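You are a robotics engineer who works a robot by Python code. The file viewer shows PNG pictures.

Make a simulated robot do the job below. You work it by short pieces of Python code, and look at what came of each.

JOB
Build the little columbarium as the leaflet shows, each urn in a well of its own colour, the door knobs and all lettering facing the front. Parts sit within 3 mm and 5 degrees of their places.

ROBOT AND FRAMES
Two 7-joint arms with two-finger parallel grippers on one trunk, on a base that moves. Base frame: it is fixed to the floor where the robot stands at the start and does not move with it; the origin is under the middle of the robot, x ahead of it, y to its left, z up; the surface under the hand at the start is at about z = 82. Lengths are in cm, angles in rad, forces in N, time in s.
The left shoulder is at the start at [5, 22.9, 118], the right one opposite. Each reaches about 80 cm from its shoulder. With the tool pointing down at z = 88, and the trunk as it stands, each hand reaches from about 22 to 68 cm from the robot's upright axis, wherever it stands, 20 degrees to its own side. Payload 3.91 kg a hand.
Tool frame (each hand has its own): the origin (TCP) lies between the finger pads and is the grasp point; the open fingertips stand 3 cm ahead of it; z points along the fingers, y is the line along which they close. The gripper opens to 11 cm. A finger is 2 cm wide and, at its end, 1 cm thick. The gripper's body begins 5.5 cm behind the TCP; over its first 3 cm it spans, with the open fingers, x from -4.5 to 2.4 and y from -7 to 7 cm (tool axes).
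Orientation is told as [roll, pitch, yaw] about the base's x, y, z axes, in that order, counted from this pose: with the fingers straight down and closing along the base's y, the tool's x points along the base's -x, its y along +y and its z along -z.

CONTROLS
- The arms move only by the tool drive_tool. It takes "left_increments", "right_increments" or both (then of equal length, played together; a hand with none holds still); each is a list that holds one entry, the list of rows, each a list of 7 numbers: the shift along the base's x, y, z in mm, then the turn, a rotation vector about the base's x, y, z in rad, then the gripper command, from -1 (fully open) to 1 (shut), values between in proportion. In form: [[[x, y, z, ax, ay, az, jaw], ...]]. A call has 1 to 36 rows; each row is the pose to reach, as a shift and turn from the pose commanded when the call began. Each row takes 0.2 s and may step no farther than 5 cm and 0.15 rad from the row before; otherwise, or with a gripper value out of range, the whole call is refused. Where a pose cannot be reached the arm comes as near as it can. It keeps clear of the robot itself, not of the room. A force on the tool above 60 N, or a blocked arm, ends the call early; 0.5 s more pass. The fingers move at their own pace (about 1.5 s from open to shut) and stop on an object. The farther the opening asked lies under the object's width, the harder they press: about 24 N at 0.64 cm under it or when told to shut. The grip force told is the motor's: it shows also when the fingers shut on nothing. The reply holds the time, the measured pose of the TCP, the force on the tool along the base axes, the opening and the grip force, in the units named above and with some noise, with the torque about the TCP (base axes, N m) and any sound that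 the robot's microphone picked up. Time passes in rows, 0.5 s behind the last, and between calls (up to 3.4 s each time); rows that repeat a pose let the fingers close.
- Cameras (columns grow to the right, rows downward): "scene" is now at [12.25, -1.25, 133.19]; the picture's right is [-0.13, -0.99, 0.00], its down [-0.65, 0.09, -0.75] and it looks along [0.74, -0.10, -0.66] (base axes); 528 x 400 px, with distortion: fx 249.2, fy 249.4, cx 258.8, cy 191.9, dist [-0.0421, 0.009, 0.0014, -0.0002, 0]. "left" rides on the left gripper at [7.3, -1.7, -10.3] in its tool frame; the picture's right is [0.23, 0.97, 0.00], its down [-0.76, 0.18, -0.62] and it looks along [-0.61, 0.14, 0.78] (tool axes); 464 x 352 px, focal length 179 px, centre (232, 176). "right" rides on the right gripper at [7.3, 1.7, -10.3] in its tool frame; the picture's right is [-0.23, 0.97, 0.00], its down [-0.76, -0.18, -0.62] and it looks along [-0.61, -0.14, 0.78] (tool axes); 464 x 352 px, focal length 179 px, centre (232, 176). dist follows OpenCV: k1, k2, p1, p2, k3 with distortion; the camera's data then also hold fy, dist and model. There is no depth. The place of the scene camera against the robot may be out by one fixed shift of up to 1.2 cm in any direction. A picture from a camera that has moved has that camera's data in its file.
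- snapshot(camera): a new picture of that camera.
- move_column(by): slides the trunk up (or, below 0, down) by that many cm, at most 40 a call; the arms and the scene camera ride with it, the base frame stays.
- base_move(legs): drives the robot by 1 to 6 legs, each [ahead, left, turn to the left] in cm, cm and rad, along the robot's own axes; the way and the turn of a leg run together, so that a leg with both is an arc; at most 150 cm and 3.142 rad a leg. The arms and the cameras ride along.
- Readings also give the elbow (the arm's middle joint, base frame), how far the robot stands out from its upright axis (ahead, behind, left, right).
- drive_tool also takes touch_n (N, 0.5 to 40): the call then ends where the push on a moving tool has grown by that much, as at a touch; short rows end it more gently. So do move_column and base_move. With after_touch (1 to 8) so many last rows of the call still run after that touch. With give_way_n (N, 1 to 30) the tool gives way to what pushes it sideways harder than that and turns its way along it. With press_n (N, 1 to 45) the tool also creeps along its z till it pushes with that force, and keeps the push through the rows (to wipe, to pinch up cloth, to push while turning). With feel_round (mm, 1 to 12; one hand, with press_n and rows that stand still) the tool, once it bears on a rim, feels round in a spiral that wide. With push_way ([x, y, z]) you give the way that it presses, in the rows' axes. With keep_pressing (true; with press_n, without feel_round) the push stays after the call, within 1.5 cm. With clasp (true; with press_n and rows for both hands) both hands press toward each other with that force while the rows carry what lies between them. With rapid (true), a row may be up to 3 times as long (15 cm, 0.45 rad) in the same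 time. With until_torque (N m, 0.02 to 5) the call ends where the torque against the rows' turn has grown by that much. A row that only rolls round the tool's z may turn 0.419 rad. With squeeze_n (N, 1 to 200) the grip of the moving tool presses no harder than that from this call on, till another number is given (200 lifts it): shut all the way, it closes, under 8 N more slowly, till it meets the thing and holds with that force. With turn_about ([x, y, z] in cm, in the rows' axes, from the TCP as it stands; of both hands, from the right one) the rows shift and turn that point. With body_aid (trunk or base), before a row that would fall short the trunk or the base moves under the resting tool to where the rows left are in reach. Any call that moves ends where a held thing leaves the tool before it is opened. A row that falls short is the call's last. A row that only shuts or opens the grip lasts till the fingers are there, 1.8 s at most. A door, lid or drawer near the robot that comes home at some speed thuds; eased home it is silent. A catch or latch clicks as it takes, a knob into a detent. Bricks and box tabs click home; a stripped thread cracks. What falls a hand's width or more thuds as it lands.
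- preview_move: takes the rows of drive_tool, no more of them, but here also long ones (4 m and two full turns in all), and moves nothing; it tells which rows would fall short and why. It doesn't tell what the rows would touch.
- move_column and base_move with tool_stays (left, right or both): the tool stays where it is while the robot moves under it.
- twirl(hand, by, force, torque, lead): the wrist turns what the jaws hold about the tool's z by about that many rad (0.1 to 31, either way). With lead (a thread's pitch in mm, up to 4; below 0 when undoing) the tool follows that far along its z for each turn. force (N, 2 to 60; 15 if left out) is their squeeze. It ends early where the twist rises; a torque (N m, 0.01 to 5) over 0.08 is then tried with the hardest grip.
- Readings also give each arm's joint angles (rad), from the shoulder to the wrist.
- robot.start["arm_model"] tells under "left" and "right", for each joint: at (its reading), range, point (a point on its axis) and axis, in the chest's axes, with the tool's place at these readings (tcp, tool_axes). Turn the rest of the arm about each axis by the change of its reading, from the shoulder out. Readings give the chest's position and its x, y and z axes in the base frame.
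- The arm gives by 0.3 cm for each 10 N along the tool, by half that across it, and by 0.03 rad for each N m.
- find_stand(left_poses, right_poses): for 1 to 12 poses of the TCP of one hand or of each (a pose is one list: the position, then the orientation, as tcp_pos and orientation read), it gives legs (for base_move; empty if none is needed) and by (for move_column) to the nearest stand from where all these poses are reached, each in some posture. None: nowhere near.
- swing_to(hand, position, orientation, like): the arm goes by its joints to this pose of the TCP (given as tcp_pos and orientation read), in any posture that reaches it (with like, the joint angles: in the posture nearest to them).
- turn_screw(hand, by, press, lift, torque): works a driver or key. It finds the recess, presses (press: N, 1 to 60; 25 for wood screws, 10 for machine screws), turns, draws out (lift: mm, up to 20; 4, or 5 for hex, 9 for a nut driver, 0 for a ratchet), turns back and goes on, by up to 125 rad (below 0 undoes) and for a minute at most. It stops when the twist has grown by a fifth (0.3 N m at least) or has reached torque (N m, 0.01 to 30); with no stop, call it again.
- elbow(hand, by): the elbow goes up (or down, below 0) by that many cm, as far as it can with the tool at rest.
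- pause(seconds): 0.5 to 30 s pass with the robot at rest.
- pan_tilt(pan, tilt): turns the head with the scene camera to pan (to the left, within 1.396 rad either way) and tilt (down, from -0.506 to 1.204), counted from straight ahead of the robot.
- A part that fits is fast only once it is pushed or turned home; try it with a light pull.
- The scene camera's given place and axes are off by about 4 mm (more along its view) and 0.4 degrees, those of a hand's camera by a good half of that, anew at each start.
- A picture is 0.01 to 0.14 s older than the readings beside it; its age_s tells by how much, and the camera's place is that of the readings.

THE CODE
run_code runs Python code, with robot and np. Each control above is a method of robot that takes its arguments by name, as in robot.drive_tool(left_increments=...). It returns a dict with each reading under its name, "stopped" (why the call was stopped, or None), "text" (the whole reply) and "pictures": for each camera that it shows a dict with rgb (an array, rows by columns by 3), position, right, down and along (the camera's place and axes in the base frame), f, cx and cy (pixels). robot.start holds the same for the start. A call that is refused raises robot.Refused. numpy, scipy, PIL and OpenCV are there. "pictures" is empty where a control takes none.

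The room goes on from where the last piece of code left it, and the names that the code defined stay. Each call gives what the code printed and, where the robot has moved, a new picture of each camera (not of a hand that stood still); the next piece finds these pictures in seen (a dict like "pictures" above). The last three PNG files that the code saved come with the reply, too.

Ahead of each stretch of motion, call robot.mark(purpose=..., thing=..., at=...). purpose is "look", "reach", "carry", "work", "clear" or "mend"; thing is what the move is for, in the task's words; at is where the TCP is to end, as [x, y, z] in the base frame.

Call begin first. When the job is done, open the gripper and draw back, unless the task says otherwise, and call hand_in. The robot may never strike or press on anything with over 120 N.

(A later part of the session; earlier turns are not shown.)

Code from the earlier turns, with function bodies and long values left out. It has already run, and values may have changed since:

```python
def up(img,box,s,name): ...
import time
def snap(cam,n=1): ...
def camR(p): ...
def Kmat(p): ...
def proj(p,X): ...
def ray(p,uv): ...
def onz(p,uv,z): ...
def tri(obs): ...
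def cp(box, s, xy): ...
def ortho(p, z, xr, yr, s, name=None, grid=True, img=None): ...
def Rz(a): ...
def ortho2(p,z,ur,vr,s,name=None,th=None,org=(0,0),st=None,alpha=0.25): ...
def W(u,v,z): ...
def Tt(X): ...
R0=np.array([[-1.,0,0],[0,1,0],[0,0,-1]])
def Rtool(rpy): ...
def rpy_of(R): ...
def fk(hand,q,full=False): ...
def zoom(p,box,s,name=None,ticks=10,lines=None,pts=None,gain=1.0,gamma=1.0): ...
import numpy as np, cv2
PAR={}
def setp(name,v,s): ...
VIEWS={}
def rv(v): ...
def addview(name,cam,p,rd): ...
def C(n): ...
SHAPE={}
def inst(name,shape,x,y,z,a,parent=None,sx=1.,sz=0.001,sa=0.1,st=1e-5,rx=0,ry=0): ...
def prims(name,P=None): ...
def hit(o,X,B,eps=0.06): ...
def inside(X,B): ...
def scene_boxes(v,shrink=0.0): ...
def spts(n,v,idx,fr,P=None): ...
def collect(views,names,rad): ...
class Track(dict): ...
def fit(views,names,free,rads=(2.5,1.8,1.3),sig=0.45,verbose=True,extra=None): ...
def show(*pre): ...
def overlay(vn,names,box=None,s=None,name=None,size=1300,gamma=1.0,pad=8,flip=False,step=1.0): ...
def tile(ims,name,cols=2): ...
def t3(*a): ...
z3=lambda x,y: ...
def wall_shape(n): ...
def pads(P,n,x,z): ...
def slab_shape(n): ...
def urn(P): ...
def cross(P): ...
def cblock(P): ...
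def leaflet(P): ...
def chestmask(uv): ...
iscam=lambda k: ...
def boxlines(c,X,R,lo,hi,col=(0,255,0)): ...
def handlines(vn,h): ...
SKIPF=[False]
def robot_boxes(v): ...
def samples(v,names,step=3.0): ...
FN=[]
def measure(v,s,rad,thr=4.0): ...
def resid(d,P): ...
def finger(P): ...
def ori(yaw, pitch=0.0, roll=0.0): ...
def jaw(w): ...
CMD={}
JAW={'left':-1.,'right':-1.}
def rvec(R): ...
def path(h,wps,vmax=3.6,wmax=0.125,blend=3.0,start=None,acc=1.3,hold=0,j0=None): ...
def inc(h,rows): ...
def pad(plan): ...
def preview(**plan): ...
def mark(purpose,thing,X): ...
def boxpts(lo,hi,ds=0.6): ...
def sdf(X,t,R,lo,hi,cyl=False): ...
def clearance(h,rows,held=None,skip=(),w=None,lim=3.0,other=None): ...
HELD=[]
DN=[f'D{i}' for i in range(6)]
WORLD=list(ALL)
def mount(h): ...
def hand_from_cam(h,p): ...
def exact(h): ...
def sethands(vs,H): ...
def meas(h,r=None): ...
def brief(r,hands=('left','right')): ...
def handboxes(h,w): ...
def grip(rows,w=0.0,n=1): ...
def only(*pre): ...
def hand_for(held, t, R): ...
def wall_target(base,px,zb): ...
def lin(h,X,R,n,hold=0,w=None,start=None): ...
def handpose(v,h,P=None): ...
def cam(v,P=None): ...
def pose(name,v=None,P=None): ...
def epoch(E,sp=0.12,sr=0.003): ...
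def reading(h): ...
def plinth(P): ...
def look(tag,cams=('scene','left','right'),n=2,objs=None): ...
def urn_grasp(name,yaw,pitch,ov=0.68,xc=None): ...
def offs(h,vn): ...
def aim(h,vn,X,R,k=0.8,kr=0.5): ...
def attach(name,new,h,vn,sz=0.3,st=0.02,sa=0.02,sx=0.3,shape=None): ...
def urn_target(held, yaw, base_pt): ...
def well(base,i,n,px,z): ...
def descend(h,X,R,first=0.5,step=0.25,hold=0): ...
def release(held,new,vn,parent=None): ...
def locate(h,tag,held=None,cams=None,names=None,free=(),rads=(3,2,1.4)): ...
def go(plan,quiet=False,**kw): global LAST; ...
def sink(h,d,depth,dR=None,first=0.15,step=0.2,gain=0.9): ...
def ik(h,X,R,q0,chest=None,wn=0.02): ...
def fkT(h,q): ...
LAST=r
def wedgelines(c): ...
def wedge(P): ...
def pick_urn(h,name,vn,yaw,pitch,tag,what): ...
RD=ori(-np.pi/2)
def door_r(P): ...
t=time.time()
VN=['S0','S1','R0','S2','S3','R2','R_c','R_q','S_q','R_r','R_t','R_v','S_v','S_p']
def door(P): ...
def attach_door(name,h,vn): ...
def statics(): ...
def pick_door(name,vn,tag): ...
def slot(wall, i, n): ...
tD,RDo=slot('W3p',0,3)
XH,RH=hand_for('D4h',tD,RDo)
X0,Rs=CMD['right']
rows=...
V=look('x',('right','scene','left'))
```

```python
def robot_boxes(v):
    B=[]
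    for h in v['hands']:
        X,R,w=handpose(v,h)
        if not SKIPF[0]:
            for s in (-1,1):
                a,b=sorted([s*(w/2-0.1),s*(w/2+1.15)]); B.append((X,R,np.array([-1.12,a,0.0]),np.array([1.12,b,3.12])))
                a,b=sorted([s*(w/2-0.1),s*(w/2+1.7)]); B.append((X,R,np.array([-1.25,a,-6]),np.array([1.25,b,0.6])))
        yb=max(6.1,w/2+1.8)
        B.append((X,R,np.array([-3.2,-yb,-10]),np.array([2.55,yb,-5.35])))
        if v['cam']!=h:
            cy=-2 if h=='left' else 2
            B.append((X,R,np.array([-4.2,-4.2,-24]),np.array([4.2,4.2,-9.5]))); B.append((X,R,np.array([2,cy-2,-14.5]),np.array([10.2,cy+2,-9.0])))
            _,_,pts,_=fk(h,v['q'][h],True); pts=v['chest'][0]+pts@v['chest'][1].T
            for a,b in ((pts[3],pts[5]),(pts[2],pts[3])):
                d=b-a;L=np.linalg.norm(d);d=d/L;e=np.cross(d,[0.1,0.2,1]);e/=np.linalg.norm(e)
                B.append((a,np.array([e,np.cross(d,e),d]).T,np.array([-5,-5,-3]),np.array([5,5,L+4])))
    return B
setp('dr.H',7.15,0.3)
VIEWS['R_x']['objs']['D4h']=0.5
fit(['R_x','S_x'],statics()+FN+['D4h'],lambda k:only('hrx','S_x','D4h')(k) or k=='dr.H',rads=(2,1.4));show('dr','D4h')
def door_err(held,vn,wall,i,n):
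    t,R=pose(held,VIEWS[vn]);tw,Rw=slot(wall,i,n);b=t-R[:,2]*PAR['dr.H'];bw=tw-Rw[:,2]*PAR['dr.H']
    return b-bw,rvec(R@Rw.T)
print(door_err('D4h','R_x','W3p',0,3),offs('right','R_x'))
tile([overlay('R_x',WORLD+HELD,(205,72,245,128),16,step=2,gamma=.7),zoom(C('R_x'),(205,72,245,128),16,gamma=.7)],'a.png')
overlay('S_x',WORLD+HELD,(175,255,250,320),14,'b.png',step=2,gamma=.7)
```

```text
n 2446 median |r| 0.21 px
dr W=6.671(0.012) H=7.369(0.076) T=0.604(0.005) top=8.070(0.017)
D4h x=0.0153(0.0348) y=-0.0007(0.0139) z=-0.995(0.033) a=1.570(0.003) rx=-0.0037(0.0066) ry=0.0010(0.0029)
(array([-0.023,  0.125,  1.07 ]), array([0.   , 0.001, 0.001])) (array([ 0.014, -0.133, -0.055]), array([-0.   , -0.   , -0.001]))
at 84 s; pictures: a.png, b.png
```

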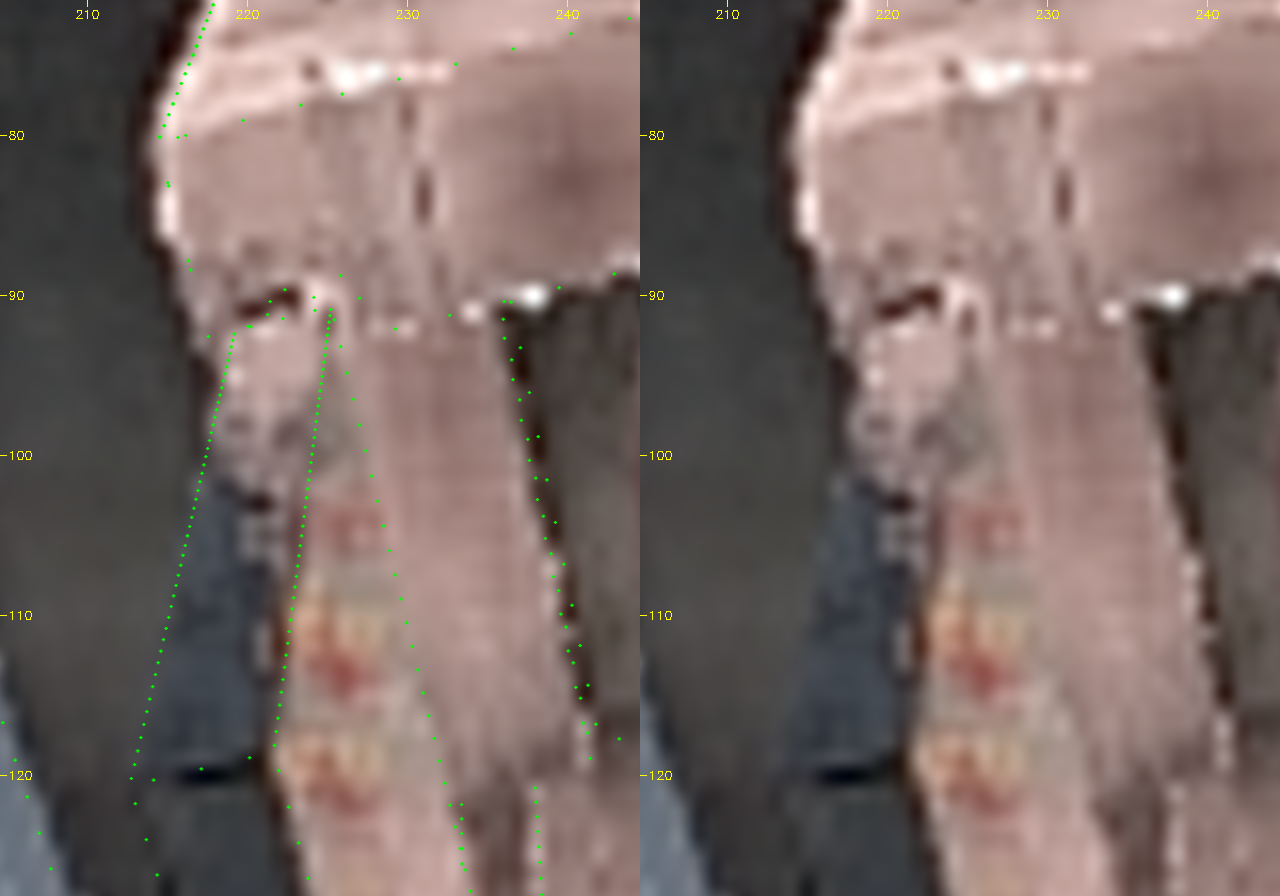

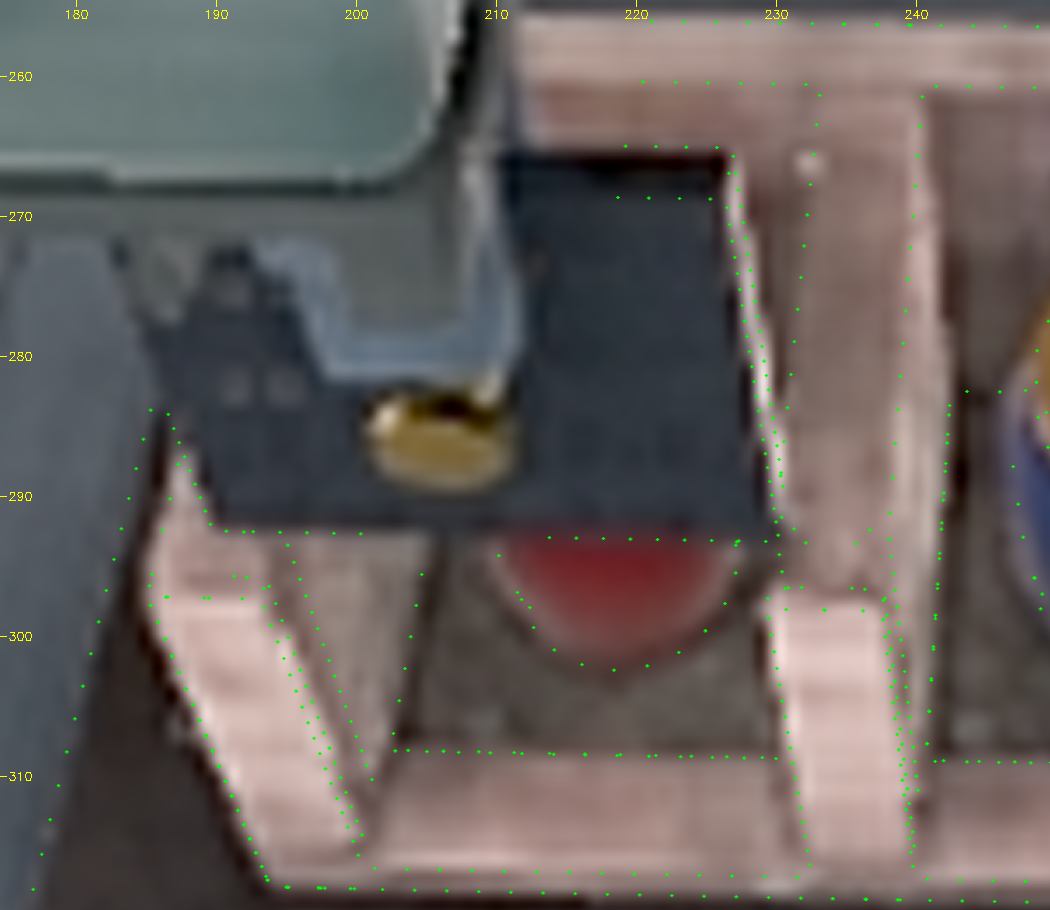

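```python
def slide_rows(h,e,dr,seat,gain=0.9,entry=0.45):
    # e: offset of the part's lower end from the mouth; seat: depth from mouth to seat
    X0,R=CMD[h];j=JAW[h];R=rv(-0.7*np.asarray(dr))@R;d=-np.array([e[0],e[1],0])*gain;gap=e[2]
    zs=[max(0,min(gap-0.3,0.3)),max(0,gap-0.15)]
    while zs[-1]<gap+entry: zs.append(zs[-1]+0.15)
    for s in(0.3,0.45): zs.append(zs[-1]+s)
    while zs[-1]<gap+seat-0.9: zs.append(zs[-1]+0.5)
    while zs[-1]<gap+seat+0.45: zs.append(zs[-1]+0.25)
    return [(X0+d+[0,0,-z],R,j) for z in zs]
SEAT=PAR['w.H']-PAR['w.sh']
e,dr=door_err('D4h','R_x','W3p',0,3)
rows=slide_rows('right',e,dr,SEAT);print(len(rows))
mark('carry','door',CMD['right'][0]-[0,0,e[2]+SEAT])
go({'right':rows},touch_n=5)
def door_look(tag,held,wall,i,n,cams=('right','scene'),free=False):
    V=look(tag,cams)
    for vn in V: VIEWS[vn]['objs'][held]=0.5 if vn[0]=='R' else 1.0
    fit(V,statics()+FN+([held] if free else []),only('hr'+tag,'S_'+tag,*([held] if free else [])),rads=(2.5,2,1.4))
    e,dr=door_err(held,V[0],wall,i,n);print('door bottom - mouth',e,dr,'cmd - seen',offs('right',V[0]))
    if free: show(held)
    tile([overlay(V[0],WORLD+HELD,(185,60,275,170),8,step=2,gamma=.7),overlay(V[1],[held,wall],s=8,step=2,gamma=.7,pad=5)],'a.png')
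    return e,dr
e,dr=door_look('y','D4h','W3p',0,3)
```

```text
25
right rows 25 reads [60.187  9.633 94.227] rpy [-0.001  0.004 -1.595] minus last row [0.127, 0.038, 0.838] [-0.0008, 0.0022, -0.0028]
  t=89.3 stopped=stopped in row 24 (right hand): the force on the tool changed by as much as was asked; the commanded pose now lies on the row's line, as far along as the tool got chest z=118.4
  right F=[-0.4 -1.1 -0.2] M=[ 0.   -0.01  0.01] w=0.52 gf=24.3 q=[1.82, -0.06, -1.95, 1.74, -1.38, 1.14, 0.17] elbow=[ 62. -18. 125.]
  right joints allow a turn about the tool's z of: [3.142, -3.142] | stopped in row 24 (right hand): the force on the tool changed by as much as was asked; the commanded pose now lies on the row's line, as far along as the tool got
n 1990 median |r| 0.20 px
door bottom - mouth [-0.    -0.011 -7.505] [ 0.001  0.005 -0.003] cmd - seen (array([-0.023, -0.1  , -0.063]), array([-0.002, -0.005,  0.002]))
at 89 s; pictures: scene, right
```

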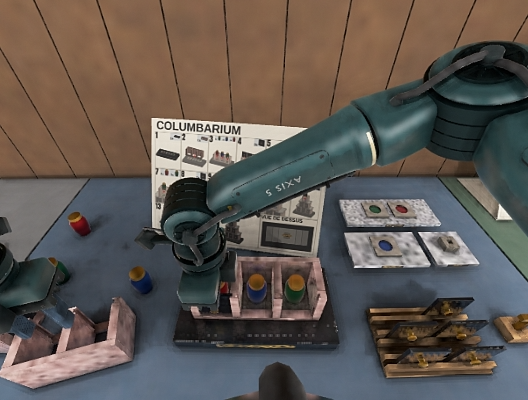

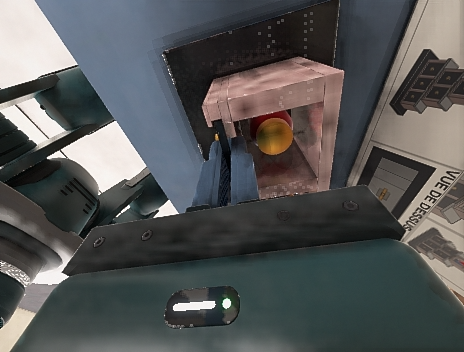

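```python
setp('dr.H',7.62,0.001)
def door_next(held,vn,nxt,tag,up=4.5):
    release(held,held[:-1]+'p',vn)
    X0,Rs=CMD['right'];t,_=pose(nxt);G=t+[0,0,PAR['dr.top']+1.0]
    z=max(X0[2]+up,99.0)
    rows=path('right',[(X0+[0,0,up],None,1.5),([(X0[0]+G[0])/2,min(-14,G[1]+8),max(z-2,98.5) if X0[2]<97 else z],None,2.0),(G+[0,0,7],RD,2.2),(G+[0,0,3.0],RD,2.2)],j0=jaw(1.4),blend=2.0)
    rows=[(X0,Rs,jaw(1.4))]+rows
    clearance('right',rows);r=preview(right=rows)
    if 'every row' not in r['text']: return None
    mark('clear','door',X0+[0,0,up]);go({'right':rows[:1]},quiet=True)
    mark('reach','door',G);go({'right':rows[1:]})
    V=look(tag,('right','scene'))
    fit(V,statics()+FN,only('hr'+tag,'S_'+tag,held[:-1]+'p'),rads=(2.5,2,1.4));print(offs('right',V[0]));show(held[:-1]+'p')
    return V[0]
V=door_next('D4h','R_y','D5','z')
overlay('R_z',WORLD+FN,(120,60,330,215),7,'a.png',step=2,gamma=.7)
overlay('S_z',WORLD,(170,240,340,340),7,'b.png',step=2,gamma=.7)
```

```text
clearance right 19 rows: [(('tip', 'D4p'), (0.38, 0)), (('tip', 'Ur2p'), (0.65, 0)), (('finger', 'D4p'), (0.69, 0)), (('tip', 'D5'), (1.26, 18)), (('tip', 'D3'), (1.89, 18)), (('tip', 'W3p'), (1.9, 1)), (('finger', 'W3p'), (1.95, 0)), (('finger', 'Ur2p'), (2.56, 0))]
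preview: every row is in reach
right rows 18 reads [ 60.087 -34.089  94.008] rpy [-0.004  0.001 -1.569] minus last row [-0.027, 0.009, -0.075] [0.0012, 0.0036, 0.0016]
  t=93.8 stopped=None chest z=118.6
  right F=[ 0.3 -1.4  0.4] M=[-0.01  0.02 -0.01] w=2.11 gf=0.1 q=[1.96, 1.46, -2.18, 2.2, -1.66, 1.36, -0.84] elbow=[ 37. -52. 120.]
  right joints allow a turn about the tool's z of: [3.84, -2.094]
n 2498 median |r| 0.21 px
(array([-0.006, -0.045,  0.069]), array([-0.003, -0.003, -0.004]))
D4p x=60.032(0.054) y=9.685(0.068) z=93.284(0.095) a=-0.0297(0.0127) rx=0.0007(0.0098) ry=0.0015(0.0096)
at 94 s; pictures: scene, right, a.png, b.png
```

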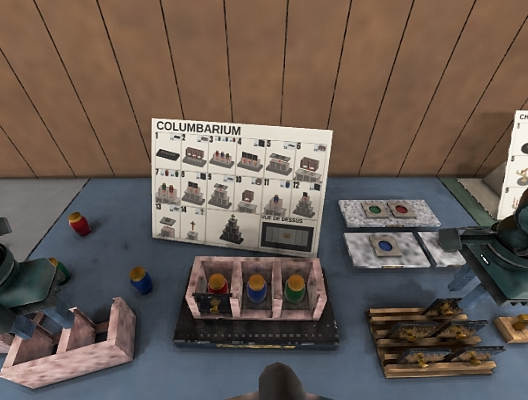

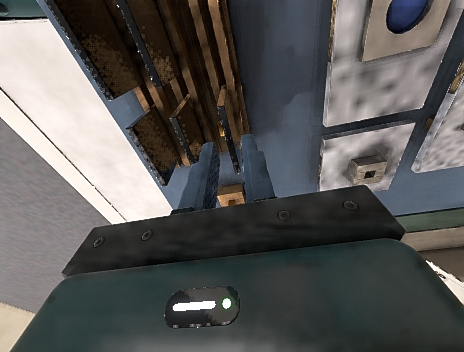

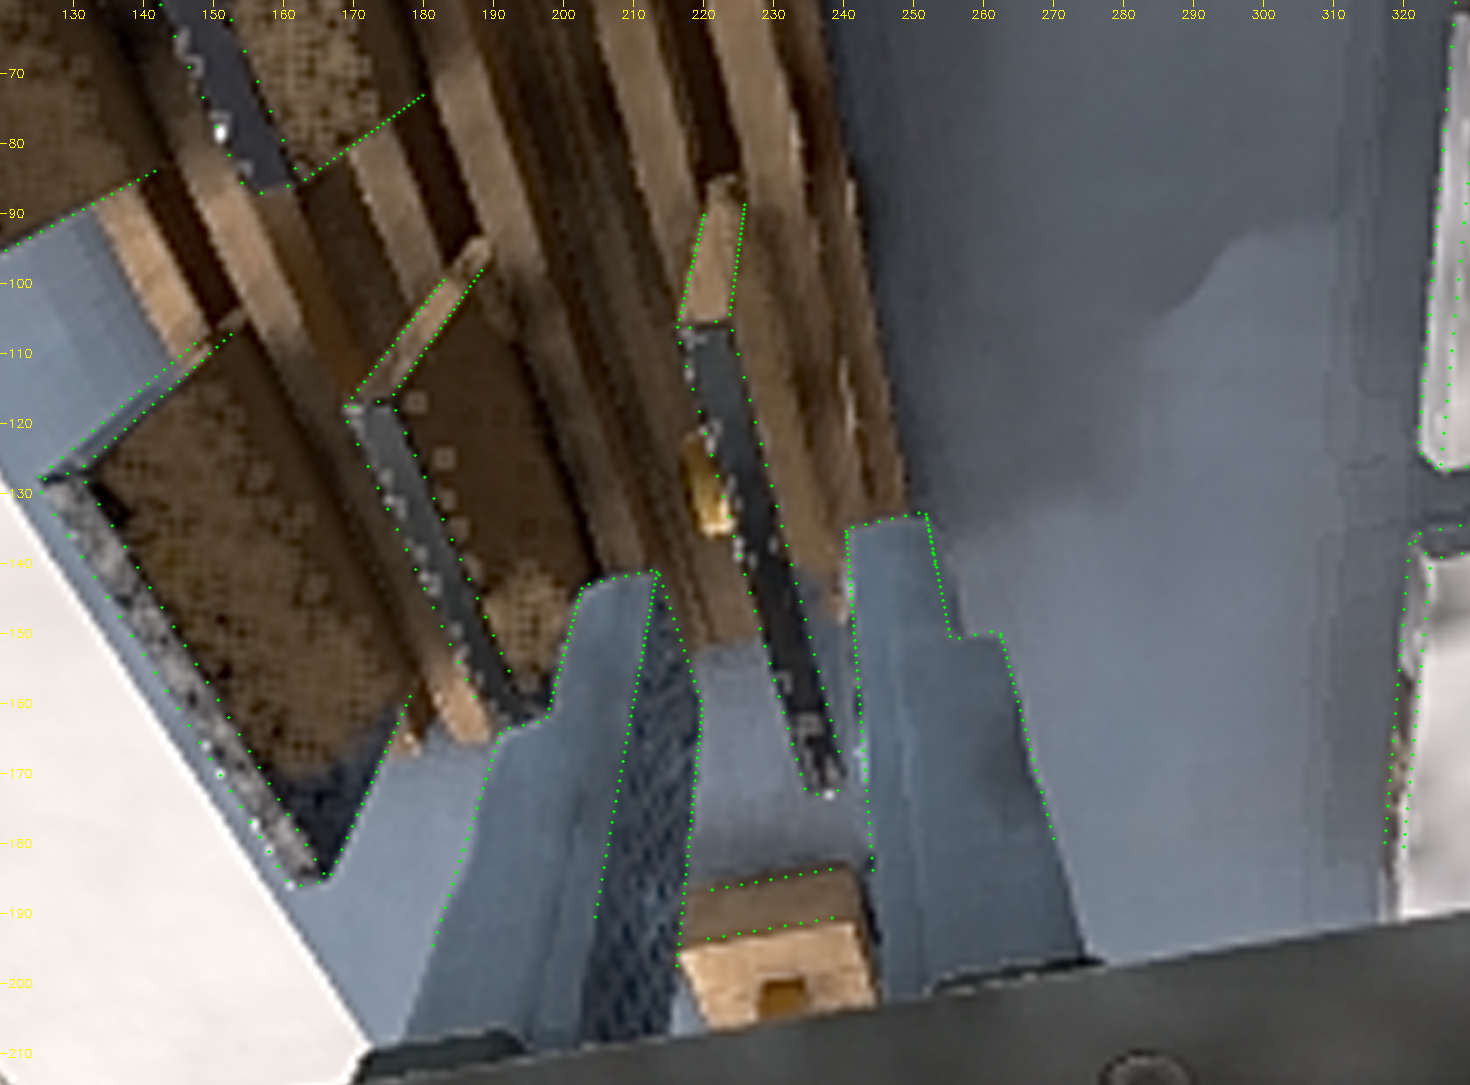

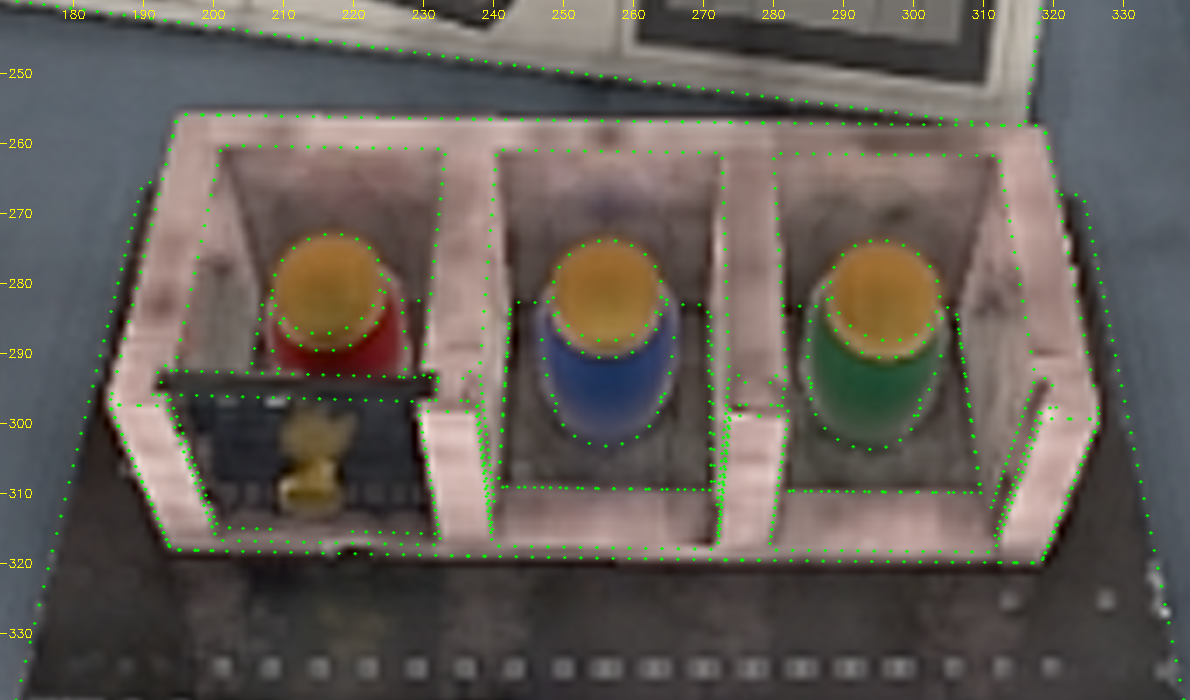

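```python
def door_carry(name,wall,i,n,tag,off=(0,-0.11,-0.06),hover=0.7,lift=9,**kw):
    held=name+'h';tD,RDo=slot(wall,i,n);XH,RH=hand_for(held,tD,RDo);XC=XH+np.array(off)
    X0,Rs=CMD['right']
    wps=[(X0+[0,0,lift],None),([(X0[0]+XH[0])/2,min(-16,X0[1]+8),XH[2]+3],None),(XC+[0,-1,3],RH),(XC+[0,0,hover],RH)]
    rows=path('right',wps,vmax=3.4,acc=1.1,blend=2.0)
    clearance('right',rows,held,w=0.6);r=preview(right=rows)
    if 'every row' not in r['text']: return None
    mark('carry','door',XH-[0,0,SEAT]);go({'right':rows})
    return door_look(tag,held,wall,i,n,free=True)
ok=pick_door('D5','R_z','a1')
if ok: e,dr=door_carry('D5','W3p',1,3,'a2')
```

```text
preview: every row is in reach
right rows 5 reads [ 60.025 -34.044  91.212] rpy [ 0.005  0.002 -1.568] minus last row [-0.086, 0.084, 0.081] [0.0035, -0.003, 0.0035]
  t=95.6 stopped=None chest z=118.6
  right F=[-0.9  0.4  1.1] M=[-0.02  0.04  0.03] w=0.53 gf=23.5 q=[1.88, 1.44, -2.21, 2.18, -1.73, 1.27, -0.83] elbow=[ 38. -52. 119.]
  right joints allow a turn about the tool's z of: [3.84, -2.094]
(array([ 0.041, -0.1  , -0.068]), array([-0.006,  0.002, -0.004]))
expected in hand [ 0.073  0.041 -1.116] 1.5686159680506941 [-0.004  0.003  0.   ]
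clearance right 18 rows: [(('held', 'W3p'), (0.64, 17)), (('held', 'table'), (0.87, 0)), (('held', 'D4p'), (1.12, 17)), (('held', 'D3'), (2.01, 1)), (('finger', 'D3'), (2.27, 0)), (('held', 'D2'), (2.38, 0)), (('tip', 'D3'), (2.41, 0))]
preview: every row is in reach
right rows 18 reads [ 59.982   2.348 102.786] rpy [-0.003  0.005 -1.594] minus last row [0.099, 0.081, -0.009] [-0.0007, 0.0033, -0.0016]
  t=99.7 stopped=None chest z=118.2
  right F=[-1.2 -0.2 -0.6] M=[ 0.01 -0.01  0.02] w=0.53 gf=24.2 q=[1.96, 0.22, -1.82, 1.98, -1.26, 1.28, 0.11] elbow=[ 60. -27. 129.]
  right joints allow a turn about the tool's z of: [3.665, -3.142]
n 2416 median |r| 0.22 px
door bottom - mouth [-0.023  0.036  0.768] [0.004 0.001 0.001] cmd - seen (array([ 0.028, -0.102, -0.084]), array([-0.001, -0.003, -0.001]))
D5h x=0.0570(0.0347) y=0.0125(0.0146) z=-1.073(0.034) a=1.571(0.004) rx=-0.0012(0.0062) ry=-0.0023(0.0029)
at 100 s; pictures: scene, right
```

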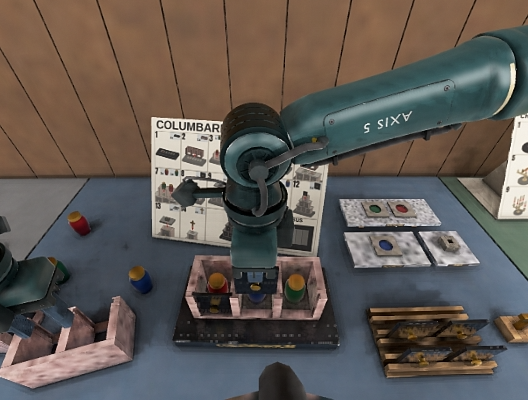

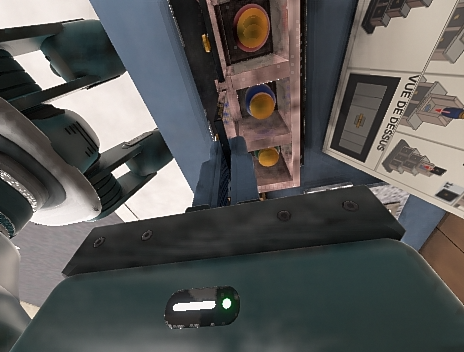

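```python
rows=slide_rows('right',e,dr,SEAT,gain=0.8)
mark('carry','door',CMD['right'][0]-[0,0,e[2]+SEAT])
go({'right':rows},touch_n=5)
e,dr=door_look('a3','D5h','W3p',1,3)
```

```text
right rows 25 reads [59.939  2.281 94.437] rpy [-0.003  0.003 -1.592] minus last row [0.037, 0.042, 0.86] [0.0, 0.0037, 0.0008]
  t=104.9 stopped=stopped in row 24 (right hand): the force on the tool changed by as much as was asked; the commanded pose now lies on the row's line, as far along as the tool got chest z=118.2
  right F=[ 0.1 -0.2  0.2] M=[-0.06 -0.   -0.01] w=0.53 gf=23.9 q=[1.82, 0.18, -1.96, 1.97, -1.46, 1.16, 0.17] elbow=[ 62. -25. 125.]
  right joints allow a turn about the tool's z of: [3.491, -3.142] | stopped in row 24 (right hand): the force on the tool changed by as much as was asked; the commanded pose now lies on the row's line, as far along as the tool got
n 1835 median |r| 0.22 px
door bottom - mouth [ 0.001  0.037 -7.678] [0.002 0.002 0.001] cmd - seen (array([ 0.009, -0.15 ,  0.004]), array([-0.001, -0.005, -0.001]))
at 105 s; pictures: scene, right
```

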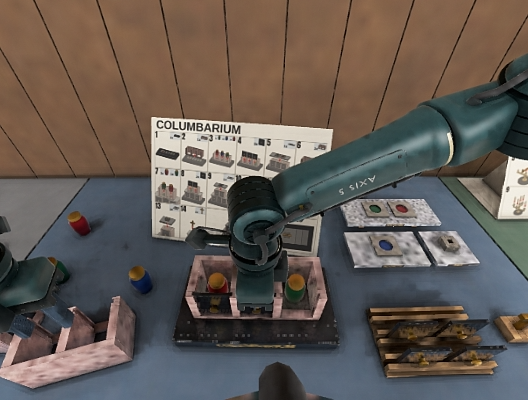

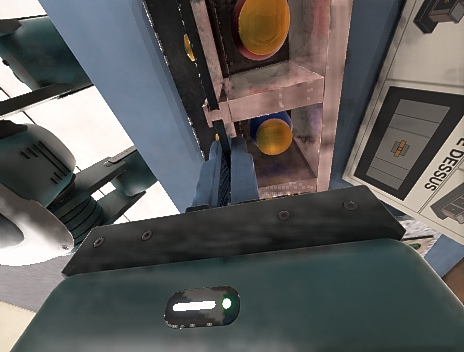

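```python
V=door_next('D5h','R_a3','D2','a4')
ok=V is not None and pick_door('D2',V,'a5')
if ok: e,dr=door_carry('D2','W3p',2,3,'a6',off=(0.02,-0.11,-0.06))
```

```text
clearance right 14 rows: [(('tip', 'D5p'), (0.39, 0)), (('tip', 'Ub2p'), (0.58, 0)), (('finger', 'D5p'), (0.82, 0)), (('tip', 'D2'), (1.26, 13)), (('tip', 'D0'), (1.88, 13)), (('tip', 'W3p'), (1.93, 0)), (('finger', 'W3p'), (2.04, 0)), (('finger', 'Ub2p'), (2.76, 0))]
preview: every row is in reach
right rows 13 reads [ 56.135 -25.152  94.049] rpy [ 0.     0.002 -1.568] minus last row [0.016, -0.046, -0.034] [0.0018, -0.0003, 0.0025]
  t=108.6 stopped=None chest z=118.2
  right F=[-0.1 -0.6  0. ] M=[-0.03  0.05 -0.03] w=2.15 gf=0.1 q=[1.94, 1.26, -2.19, 2.44, -1.71, 1.31, -0.43] elbow=[ 42. -51. 121.]
  right joints allow a turn about the tool's z of: [3.316, -2.618]
n 2125 median |r| 0.20 px
(array([0.019, 0.053, 0.045]), array([-0.002, -0.002, -0.006]))
D5p x=59.838(0.055) y=2.340(0.116) z=93.360(0.095) a=-0.0245(0.0131) rx=0.0006(0.0098) ry=0.0100(0.0066)
preview: every row is in reach
right rows 5 reads [ 56.163 -25.017  90.963] rpy [-0.     0.002 -1.575] minus last row [0.03, 0.052, -0.151] [0.003, 0.0013, -0.003]
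  t=110.3 stopped=None chest z=118.4
  right F=[-0.1 -0.   0.6] M=[ 0.01  0.04 -0.04] w=0.51 gf=23.9 q=[1.78, 1.24, -2.17, 2.4, -1.82, 1.25, -0.39] elbow=[ 43. -50. 120.]
  right joints allow a turn about the tool's z of: [3.316, -2.618]
(array([ 0.013, -0.048,  0.15 ]), array([-0.005, -0.001, -0.001]))
expected in hand [ 0.088 -0.001 -0.882] 1.5730473279359414 [-0.004  0.     0.   ]
clearance right 13 rows: [(('held', 'W3p'), (0.64, 12)), (('held', 'D3'), (1.06, 1)), (('held', 'table'), (1.09, 0)), (('held', 'D5p'), (1.1, 12)), (('held', 'D0'), (2.02, 0)), (('finger', 'D0'), (2.28, 0)), (('held', 'D1'), (2.3, 1)), (('tip', 'D0'), (2.42, 0))]
preview: every row is in reach
right rows 13 reads [ 59.787  -5.162 102.497] rpy [-0.002  0.01  -1.594] minus last row [0.041, -0.051, -0.053] [0.0049, 0.0014, -0.0019]
  t=113.4 stopped=None chest z=118.2
  right F=[-0.4 -0.8 -1.4] M=[0.02 0.   0.03] w=0.53 gf=24.3 q=[1.98, 0.48, -1.85, 2.16, -1.31, 1.3, 0.04] elbow=[ 58. -35. 129.]
  right joints allow a turn about the tool's z of: [3.665, -2.967]
n 2279 median |r| 0.23 px
door bottom - mouth [-0.039 -0.082  0.748] [-0.002  0.003  0.003] cmd - seen (array([ 0.027, -0.05 , -0.122]), array([-0.004, -0.005, -0.001]))
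D2h x=0.0998(0.0382) y=-0.0006(0.0140) z=-0.895(0.031) a=1.572(0.004) rx=-0.0096(0.0069) ry=-0.0019(0.0029)
at 113 s; pictures: scene, right
```

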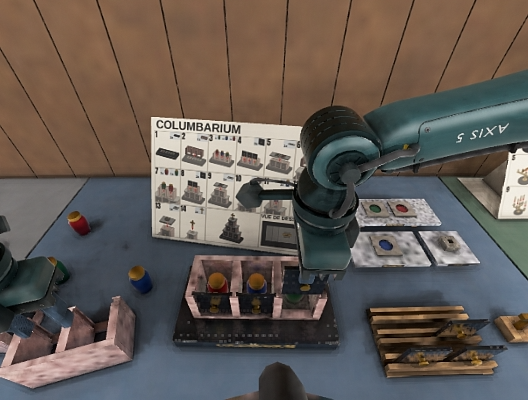

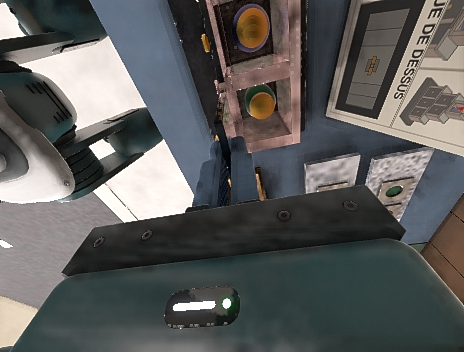

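```python
rows=slide_rows('right',e,dr,SEAT,gain=0.8)
mark('carry','door',CMD['right'][0]-[0,0,e[2]+SEAT])
go({'right':rows},touch_n=5)
e,dr=door_look('a7','D2h','W3p',2,3)
```

```text
right rows 25 reads [59.798 -5.006 94.164] rpy [ 0.005  0.008 -1.594] minus last row [0.021, 0.039, 0.813] [0.0006, -0.0029, -0.0007]
  t=118.7 stopped=stopped in row 24 (right hand): the force on the tool changed by as much as was asked; the commanded pose now lies on the row's line, as far along as the tool got chest z=118.3
  right F=[-1.  -0.2  0.1] M=[-0.1   0.02 -0.05] w=0.53 gf=23.8 q=[1.82, 0.42, -2.0, 2.15, -1.55, 1.17, 0.12] elbow=[ 60. -33. 125.]
  right joints allow a turn about the tool's z of: [2.793, -2.967] | stopped in row 24 (right hand): the force on the tool changed by as much as was asked; the commanded pose now lies on the row's line, as far along as the tool got
n 1764 median |r| 0.24 px
door bottom - mouth [ 0.006  0.055 -7.659] [-0.005 -0.003  0.002] cmd - seen (array([ 0.07 , -0.146, -0.1  ]), array([ 0.   , -0.001, -0.002]))
at 119 s; pictures: scene, right
```

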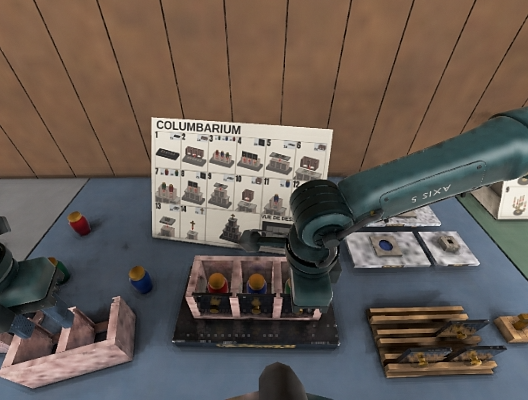

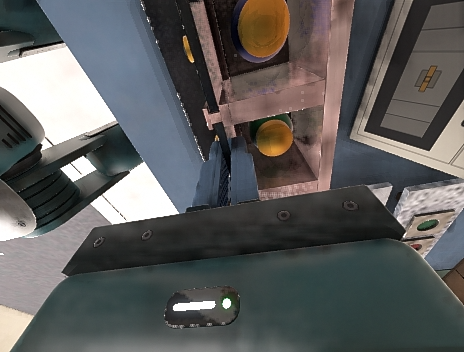

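```python
release('D2h','D2p','R_a7')
X0,Rs=CMD['right'];t,_=pose('S3');G=t+[0.03,0,1.3]
rows=path('right',[(X0+[0,0,4.8],None,1.5),([68,-22,99.5],None,6),(G+[-2,0,9],RD,10.4),(G+[0,0,3.6],RD,10.4)],j0=jaw(1.4),blend=2.0)
rows=[(X0,Rs,jaw(1.4))]+rows
clearance('right',rows+lin('right',G,RD,2,start=rows[-1][:2],w=10.4));r=preview(right=rows)
if 'every row' in r['text']:
    mark('clear','door',X0+[0,0,4.8]);go({'right':rows[:1]},quiet=True)
    mark('reach','long slab',G);go({'right':rows[1:]})
    V=look('a8',('right','scene'))
    fit(V,statics()+FN,only('hra8','S_a8','D2p'),rads=(2.5,2,1.4));print(offs('right',V[0]));show('D2p')
    overlay(V[0],WORLD+FN,(0,0,464,230),3.3,'a.png',step=2)
    overlay(V[1],WORLD,(170,240,340,340),7,'b.png',step=2,gamma=.7)
```

```text
clearance right 20 rows: [(('tip', 'D2p'), (0.32, 0)), (('tip', 'S3'), (0.48, 19)), (('finger', 'D2p'), (0.55, 0)), (('tip', 'Ug1p'), (0.61, 0)), (('finger', 'S3'), (1.06, 19)), (('tip', 'S2'), (1.16, 19)), (('finger', 'S2'), (1.18, 19)), (('tip', 'table'), (1.83, 19)), (('tip', 'W3p'), (1.97, 1)), (('finger', 'W3p'), (2.02, 0)), (('finger', 'Ug1p'), (2.48, 0))]
preview: every row is in reach
right rows 17 reads [ 86.903 -33.599  90.422] rpy [-0.004  0.001 -1.575] minus last row [0.009, -0.011, -0.04] [0.0014, 0.0044, -0.0043]
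  t=123.0 stopped=None chest z=118.4
  right F=[ 0.1 -0.6 -0.9] M=[0.01 0.02 0.  ] w=10.38 gf=0.1 q=[1.58, 0.61, -1.97, 0.88, -1.3, 1.27, -1.35] elbow=[ 58. -38. 118.]
  right joints allow a turn about the tool's z of: [4.363, -1.571]
n 2462 median |r| 0.18 px
(array([ 0.01 , -0.079,  0.005]), array([-0.003, -0.003,  0.003]))
D2p x=59.751(0.051) y=-4.994(0.087) z=93.371(0.095) a=-0.0145(0.0102) rx=-0.0005(0.0098) ry=-0.0028(0.0055)
at 123 s; pictures: scene, right, a.png, b.png
```

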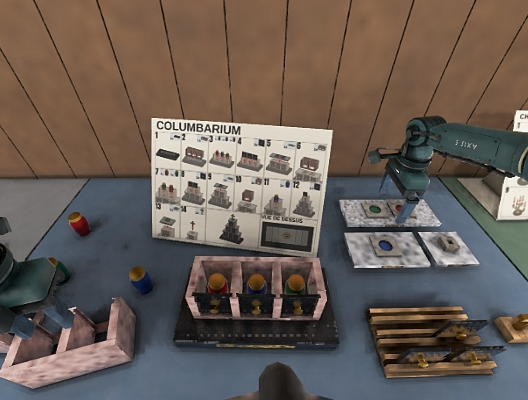

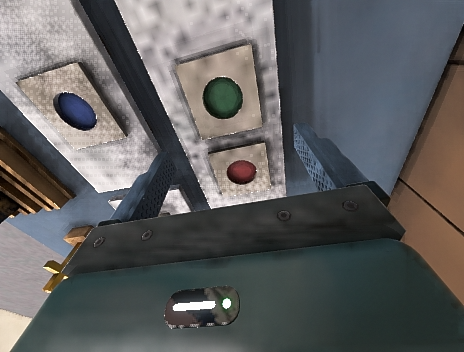

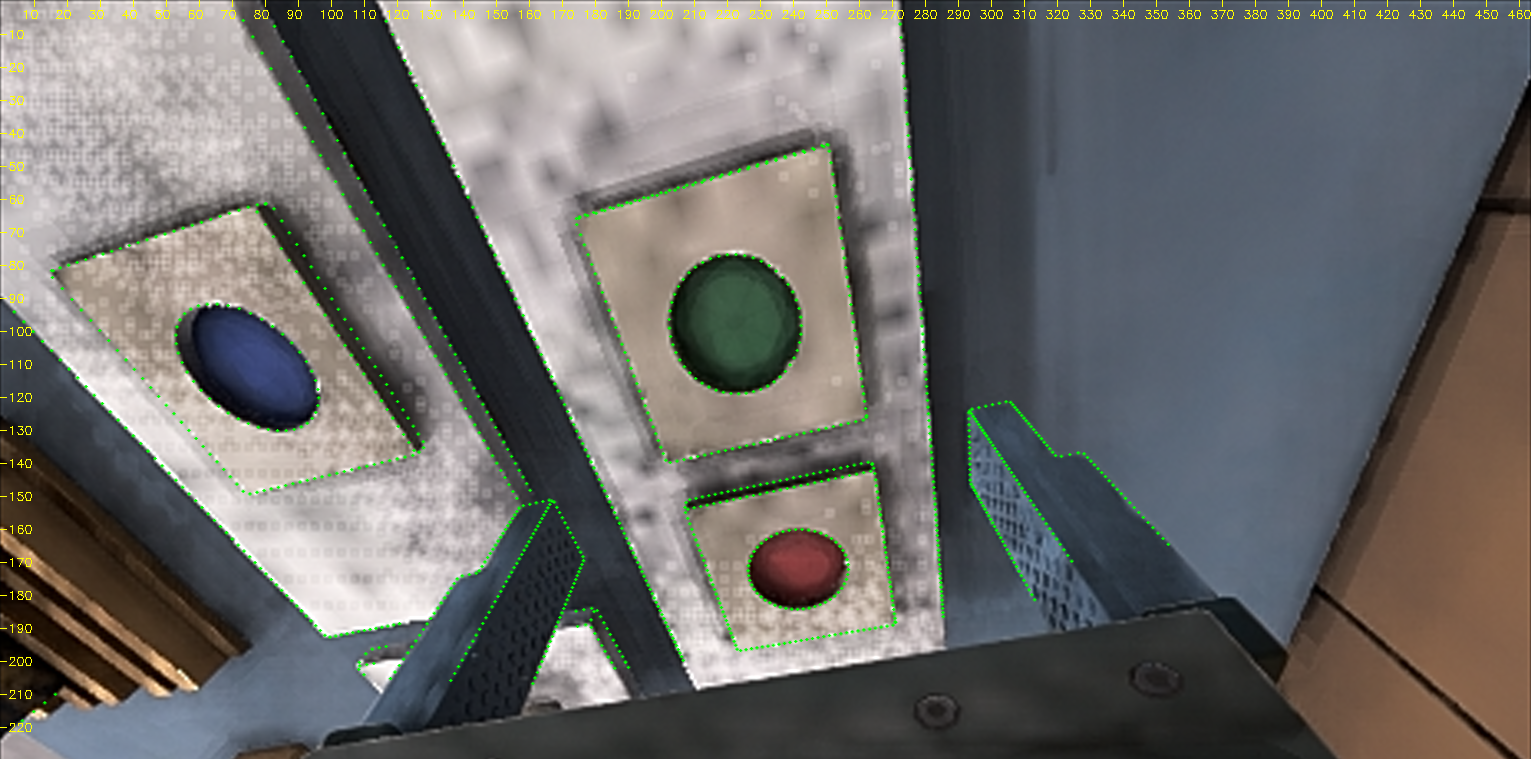

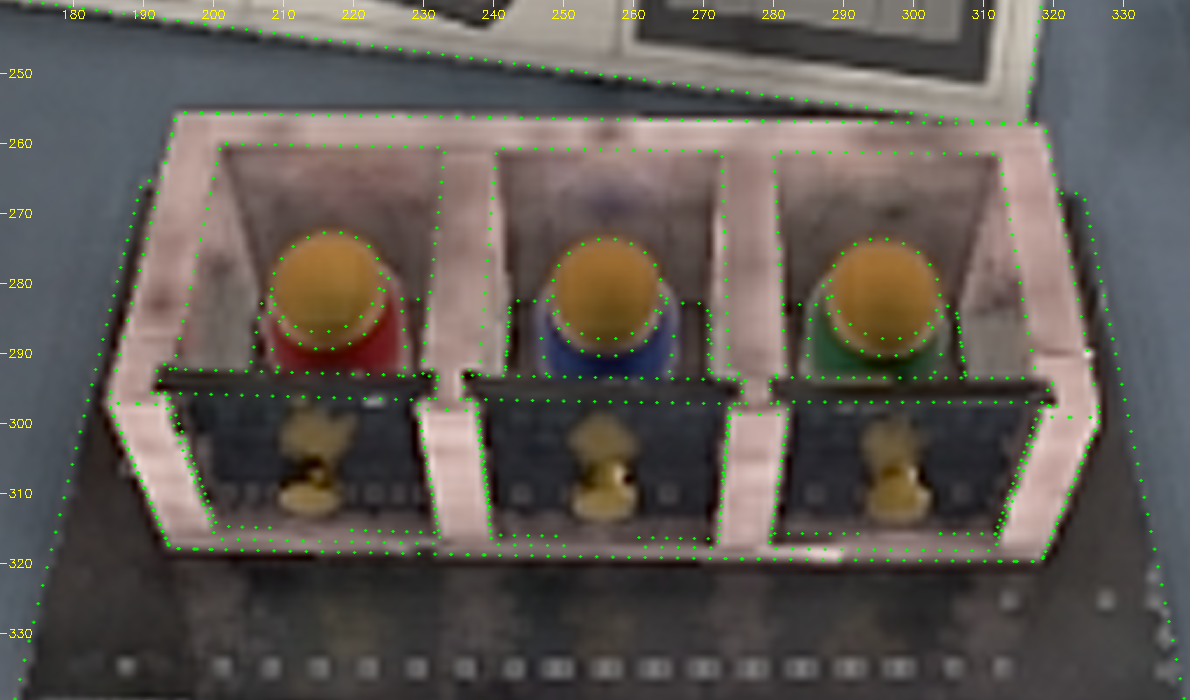

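```python
def pick_slab(name,vn,tag,what):
    t,_=pose(name);G=t+[0.02,0,1.3];Gc,Rc=aim('right',vn,G,ori(-np.pi/2+PAR[name+'.a']),k=0.7)
    rows=path('right',[(Gc,Rc,10.2)],vmax=1.6,acc=0.9)
    r=preview(right=rows)
    if 'every row' not in r['text']: return False
    mark('reach',what,G);go({'right':grip(rows,0,1)})
    V=look(tag,('right','scene'))
    fit(V,[n for n in statics() if n!=name]+FN,only('hr'+tag,'S_'+tag),rads=(2.5,2,1.4),verbose=False);print(offs('right',V[0]))
    attach(name,name+'h','right',V[0],sz=0.08,sx=0.15,st=0.01,sa=0.01);VIEWS[V[1]]['objs'].pop(name);VIEWS[V[1]]['objs'][name+'h']=1.0;show(name+'h')
    fit(V,[name+'h'],only(name+'h'),rads=(2.5,2,1.4));show(name+'h')
    overlay(V[0],WORLD+HELD+FN,(0,0,464,230),3.3,'a.png',step=2)
    return 9.0<LAST['right_grip_width']<9.7
ok=pick_slab('S3','R_a8','a9','long slab')
def slab_target(wall):
    t,R=pose(wall);return t+R@np.array([0,0,PAR['w.H']+PAR['sl.T']]),R
tS,RS=slab_target('W3p');XH,RH=hand_for('S3h',tS,RS);print(tS,XH,rpy_of(RH))
X0,Rs=CMD['right'];off=np.array([0.03,-0.1,-0.05])
rows=path('right',[(X0+[-0.3,0,6],None),([72,-29,99],None),([64,-12,100.5],RH),(XH+off+[0,-0.5,4],RH),(XH+off+[0,0,1.1],RH)],vmax=3.0,acc=0.9,blend=2.5)
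clearance('right',rows,'S3h',w=9.4);r=preview(right=rows)
```

```text
preview: every row is in reach
right rows 6 reads [ 86.835 -33.704  86.948] rpy [-0.001  0.003 -1.567] minus last row [-0.056, -0.061, 0.083] [0.0042, 0.0029, 0.0017]
  t=125.1 stopped=None chest z=118.4
  right F=[-1.7 -1.1  0.1] M=[ 0.08 -0.16  0.05] w=9.38 gf=24.2 q=[1.5, 0.58, -1.97, 0.82, -1.31, 1.22, -1.38] elbow=[ 59. -37. 116.]
  right joints allow a turn about the tool's z of: [4.363, -1.571]
(array([-0.034, -0.034,  0.046]), array([-0.004, -0.001, -0.003]))
S3h x=-0.0185(0.0000) y=-0.0624(0.0000) z=-1.257(0.000) a=1.566(0.000) rx=-0.0025(0.0000) ry=0.0010(0.0000)
n 487 median |r| 0.19 px
S3h x=-0.0391(0.0055) y=-0.0028(0.0038) z=-1.264(0.008) a=1.568(0.001) rx=-0.0043(0.0014) ry=0.0035(0.0022)
[63.324  2.248 94.307] [63.322  2.201 95.571] [ 0.004  0.006 -1.589]
clearance right 23 rows: [(('tip', 'W3p'), (0.69, 22)), (('tip', 'D5p'), (0.89, 22)), (('held', 'W3p'), (1.05, 22)), (('held', 'D2p'), (1.08, 22)), (('held', 'D5p'), (1.11, 22)), (('held', 'D4p'), (1.19, 22)), (('tip', 'S2'), (1.57, 1)), (('finger', 'S2'), (1.8, 0)), (('tip', 'table'), (2.26, 0)), (('held', 'S1'), (2.63, 0)), (('held', 'S2'), (2.64, 0)), (('finger', 'W3p'), (2.94, 22)), (('tip', 'D2p'), (2.98, 21))]
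preview: every row is in reach
at 125 s; pictures: scene, right, a.png
```

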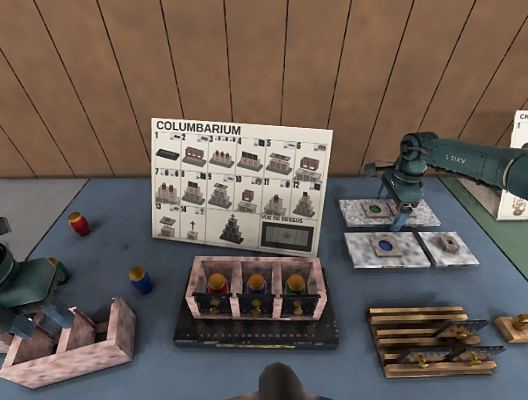

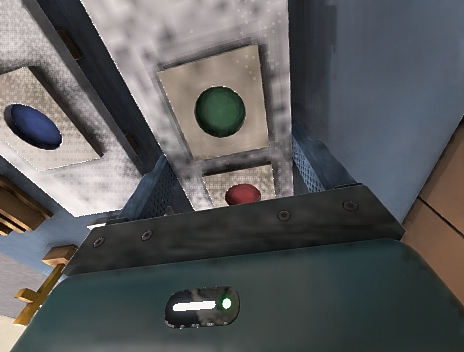

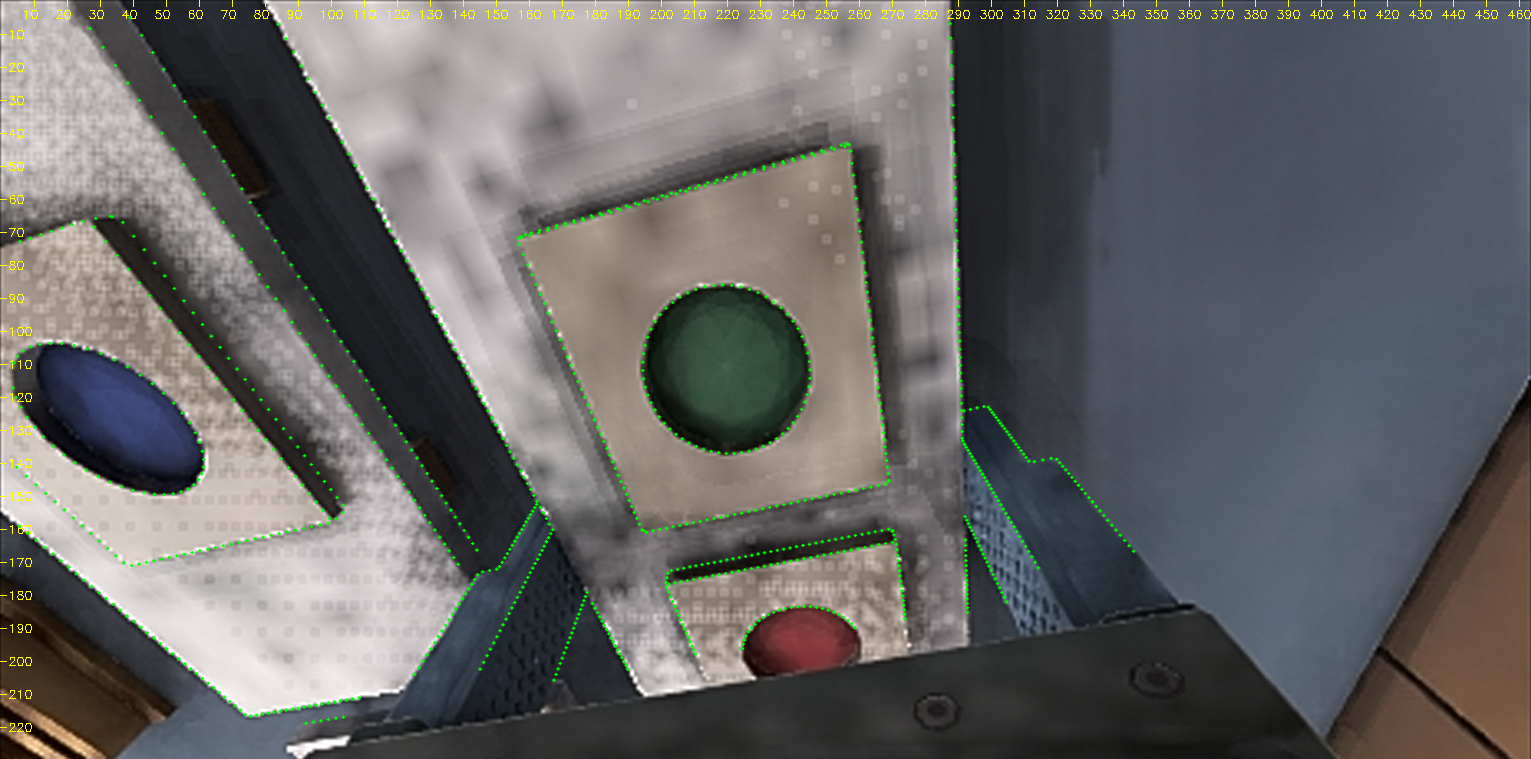

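```python
mark('carry','long slab',XH);go({'right':rows})
V=look('b1',('right','scene','left'))
fit(V,statics()+FN+['S3h'],only('hrb1','hlb1','S_b1','S3h'),rads=(2.5,2,1.4));show('S3h','hrb1');print(offs('right',V[0]))
def part_err(held,vn,t0,R0_):
    t,R=pose(held,VIEWS[vn]);return t-t0,rvec(R@R0_.T)
print(part_err('S3h',V[0],tS,RS))
overlay(V[0],WORLD+HELD+FN,(0,0,464,230),3.3,'a.png',step=2,gamma=.8)
overlay(V[1],WORLD+HELD,(160,230,350,350),7,'b.png',step=2,gamma=.7)
overlay(V[2],WORLD+HELD,(320,30,464,230),6,'c.png',step=2,gamma=.9)
```

```text
right rows 23 reads [63.384  2.008 96.552] rpy [ 0.004  0.013 -1.593] minus last row [0.033, -0.093, -0.069] [0.0067, -0.0009, -0.004]
  t=130.1 stopped=None chest z=118.2
  right F=[-0.1  0.1 -7.9] M=[-0.01  0.05  0.01] w=9.38 gf=24.2 q=[1.83, 0.22, -1.92, 1.88, -1.41, 1.21, 0.04] elbow=[ 62. -26. 126.]
  right joints allow a turn about the tool's z of: [3.665, -2.967]
n 2874 median |r| 0.19 px
S3h x=-0.0473(0.0057) y=0.0101(0.0041) z=-1.253(0.009) a=1.568(0.001) rx=0.0010(0.0016) ry=-0.0011(0.0023)
hrb1 dp0=-0.0071(0.0146) dr0=0.0010(0.0020) dp1=0.0071(0.0156) dr1=0.0030(0.0018) dp2=0.0013(0.0244) dr2=0.0007(0.0013)
(array([-0.009,  0.039,  0.033]), array([-0.005, -0.002,  0.002]))
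(array([ 0.049, -0.125,  1.028]), array([ 0.011, -0.002, -0.001]))
at 130 s; pictures: scene, right, a.png, b.png, c.png
```

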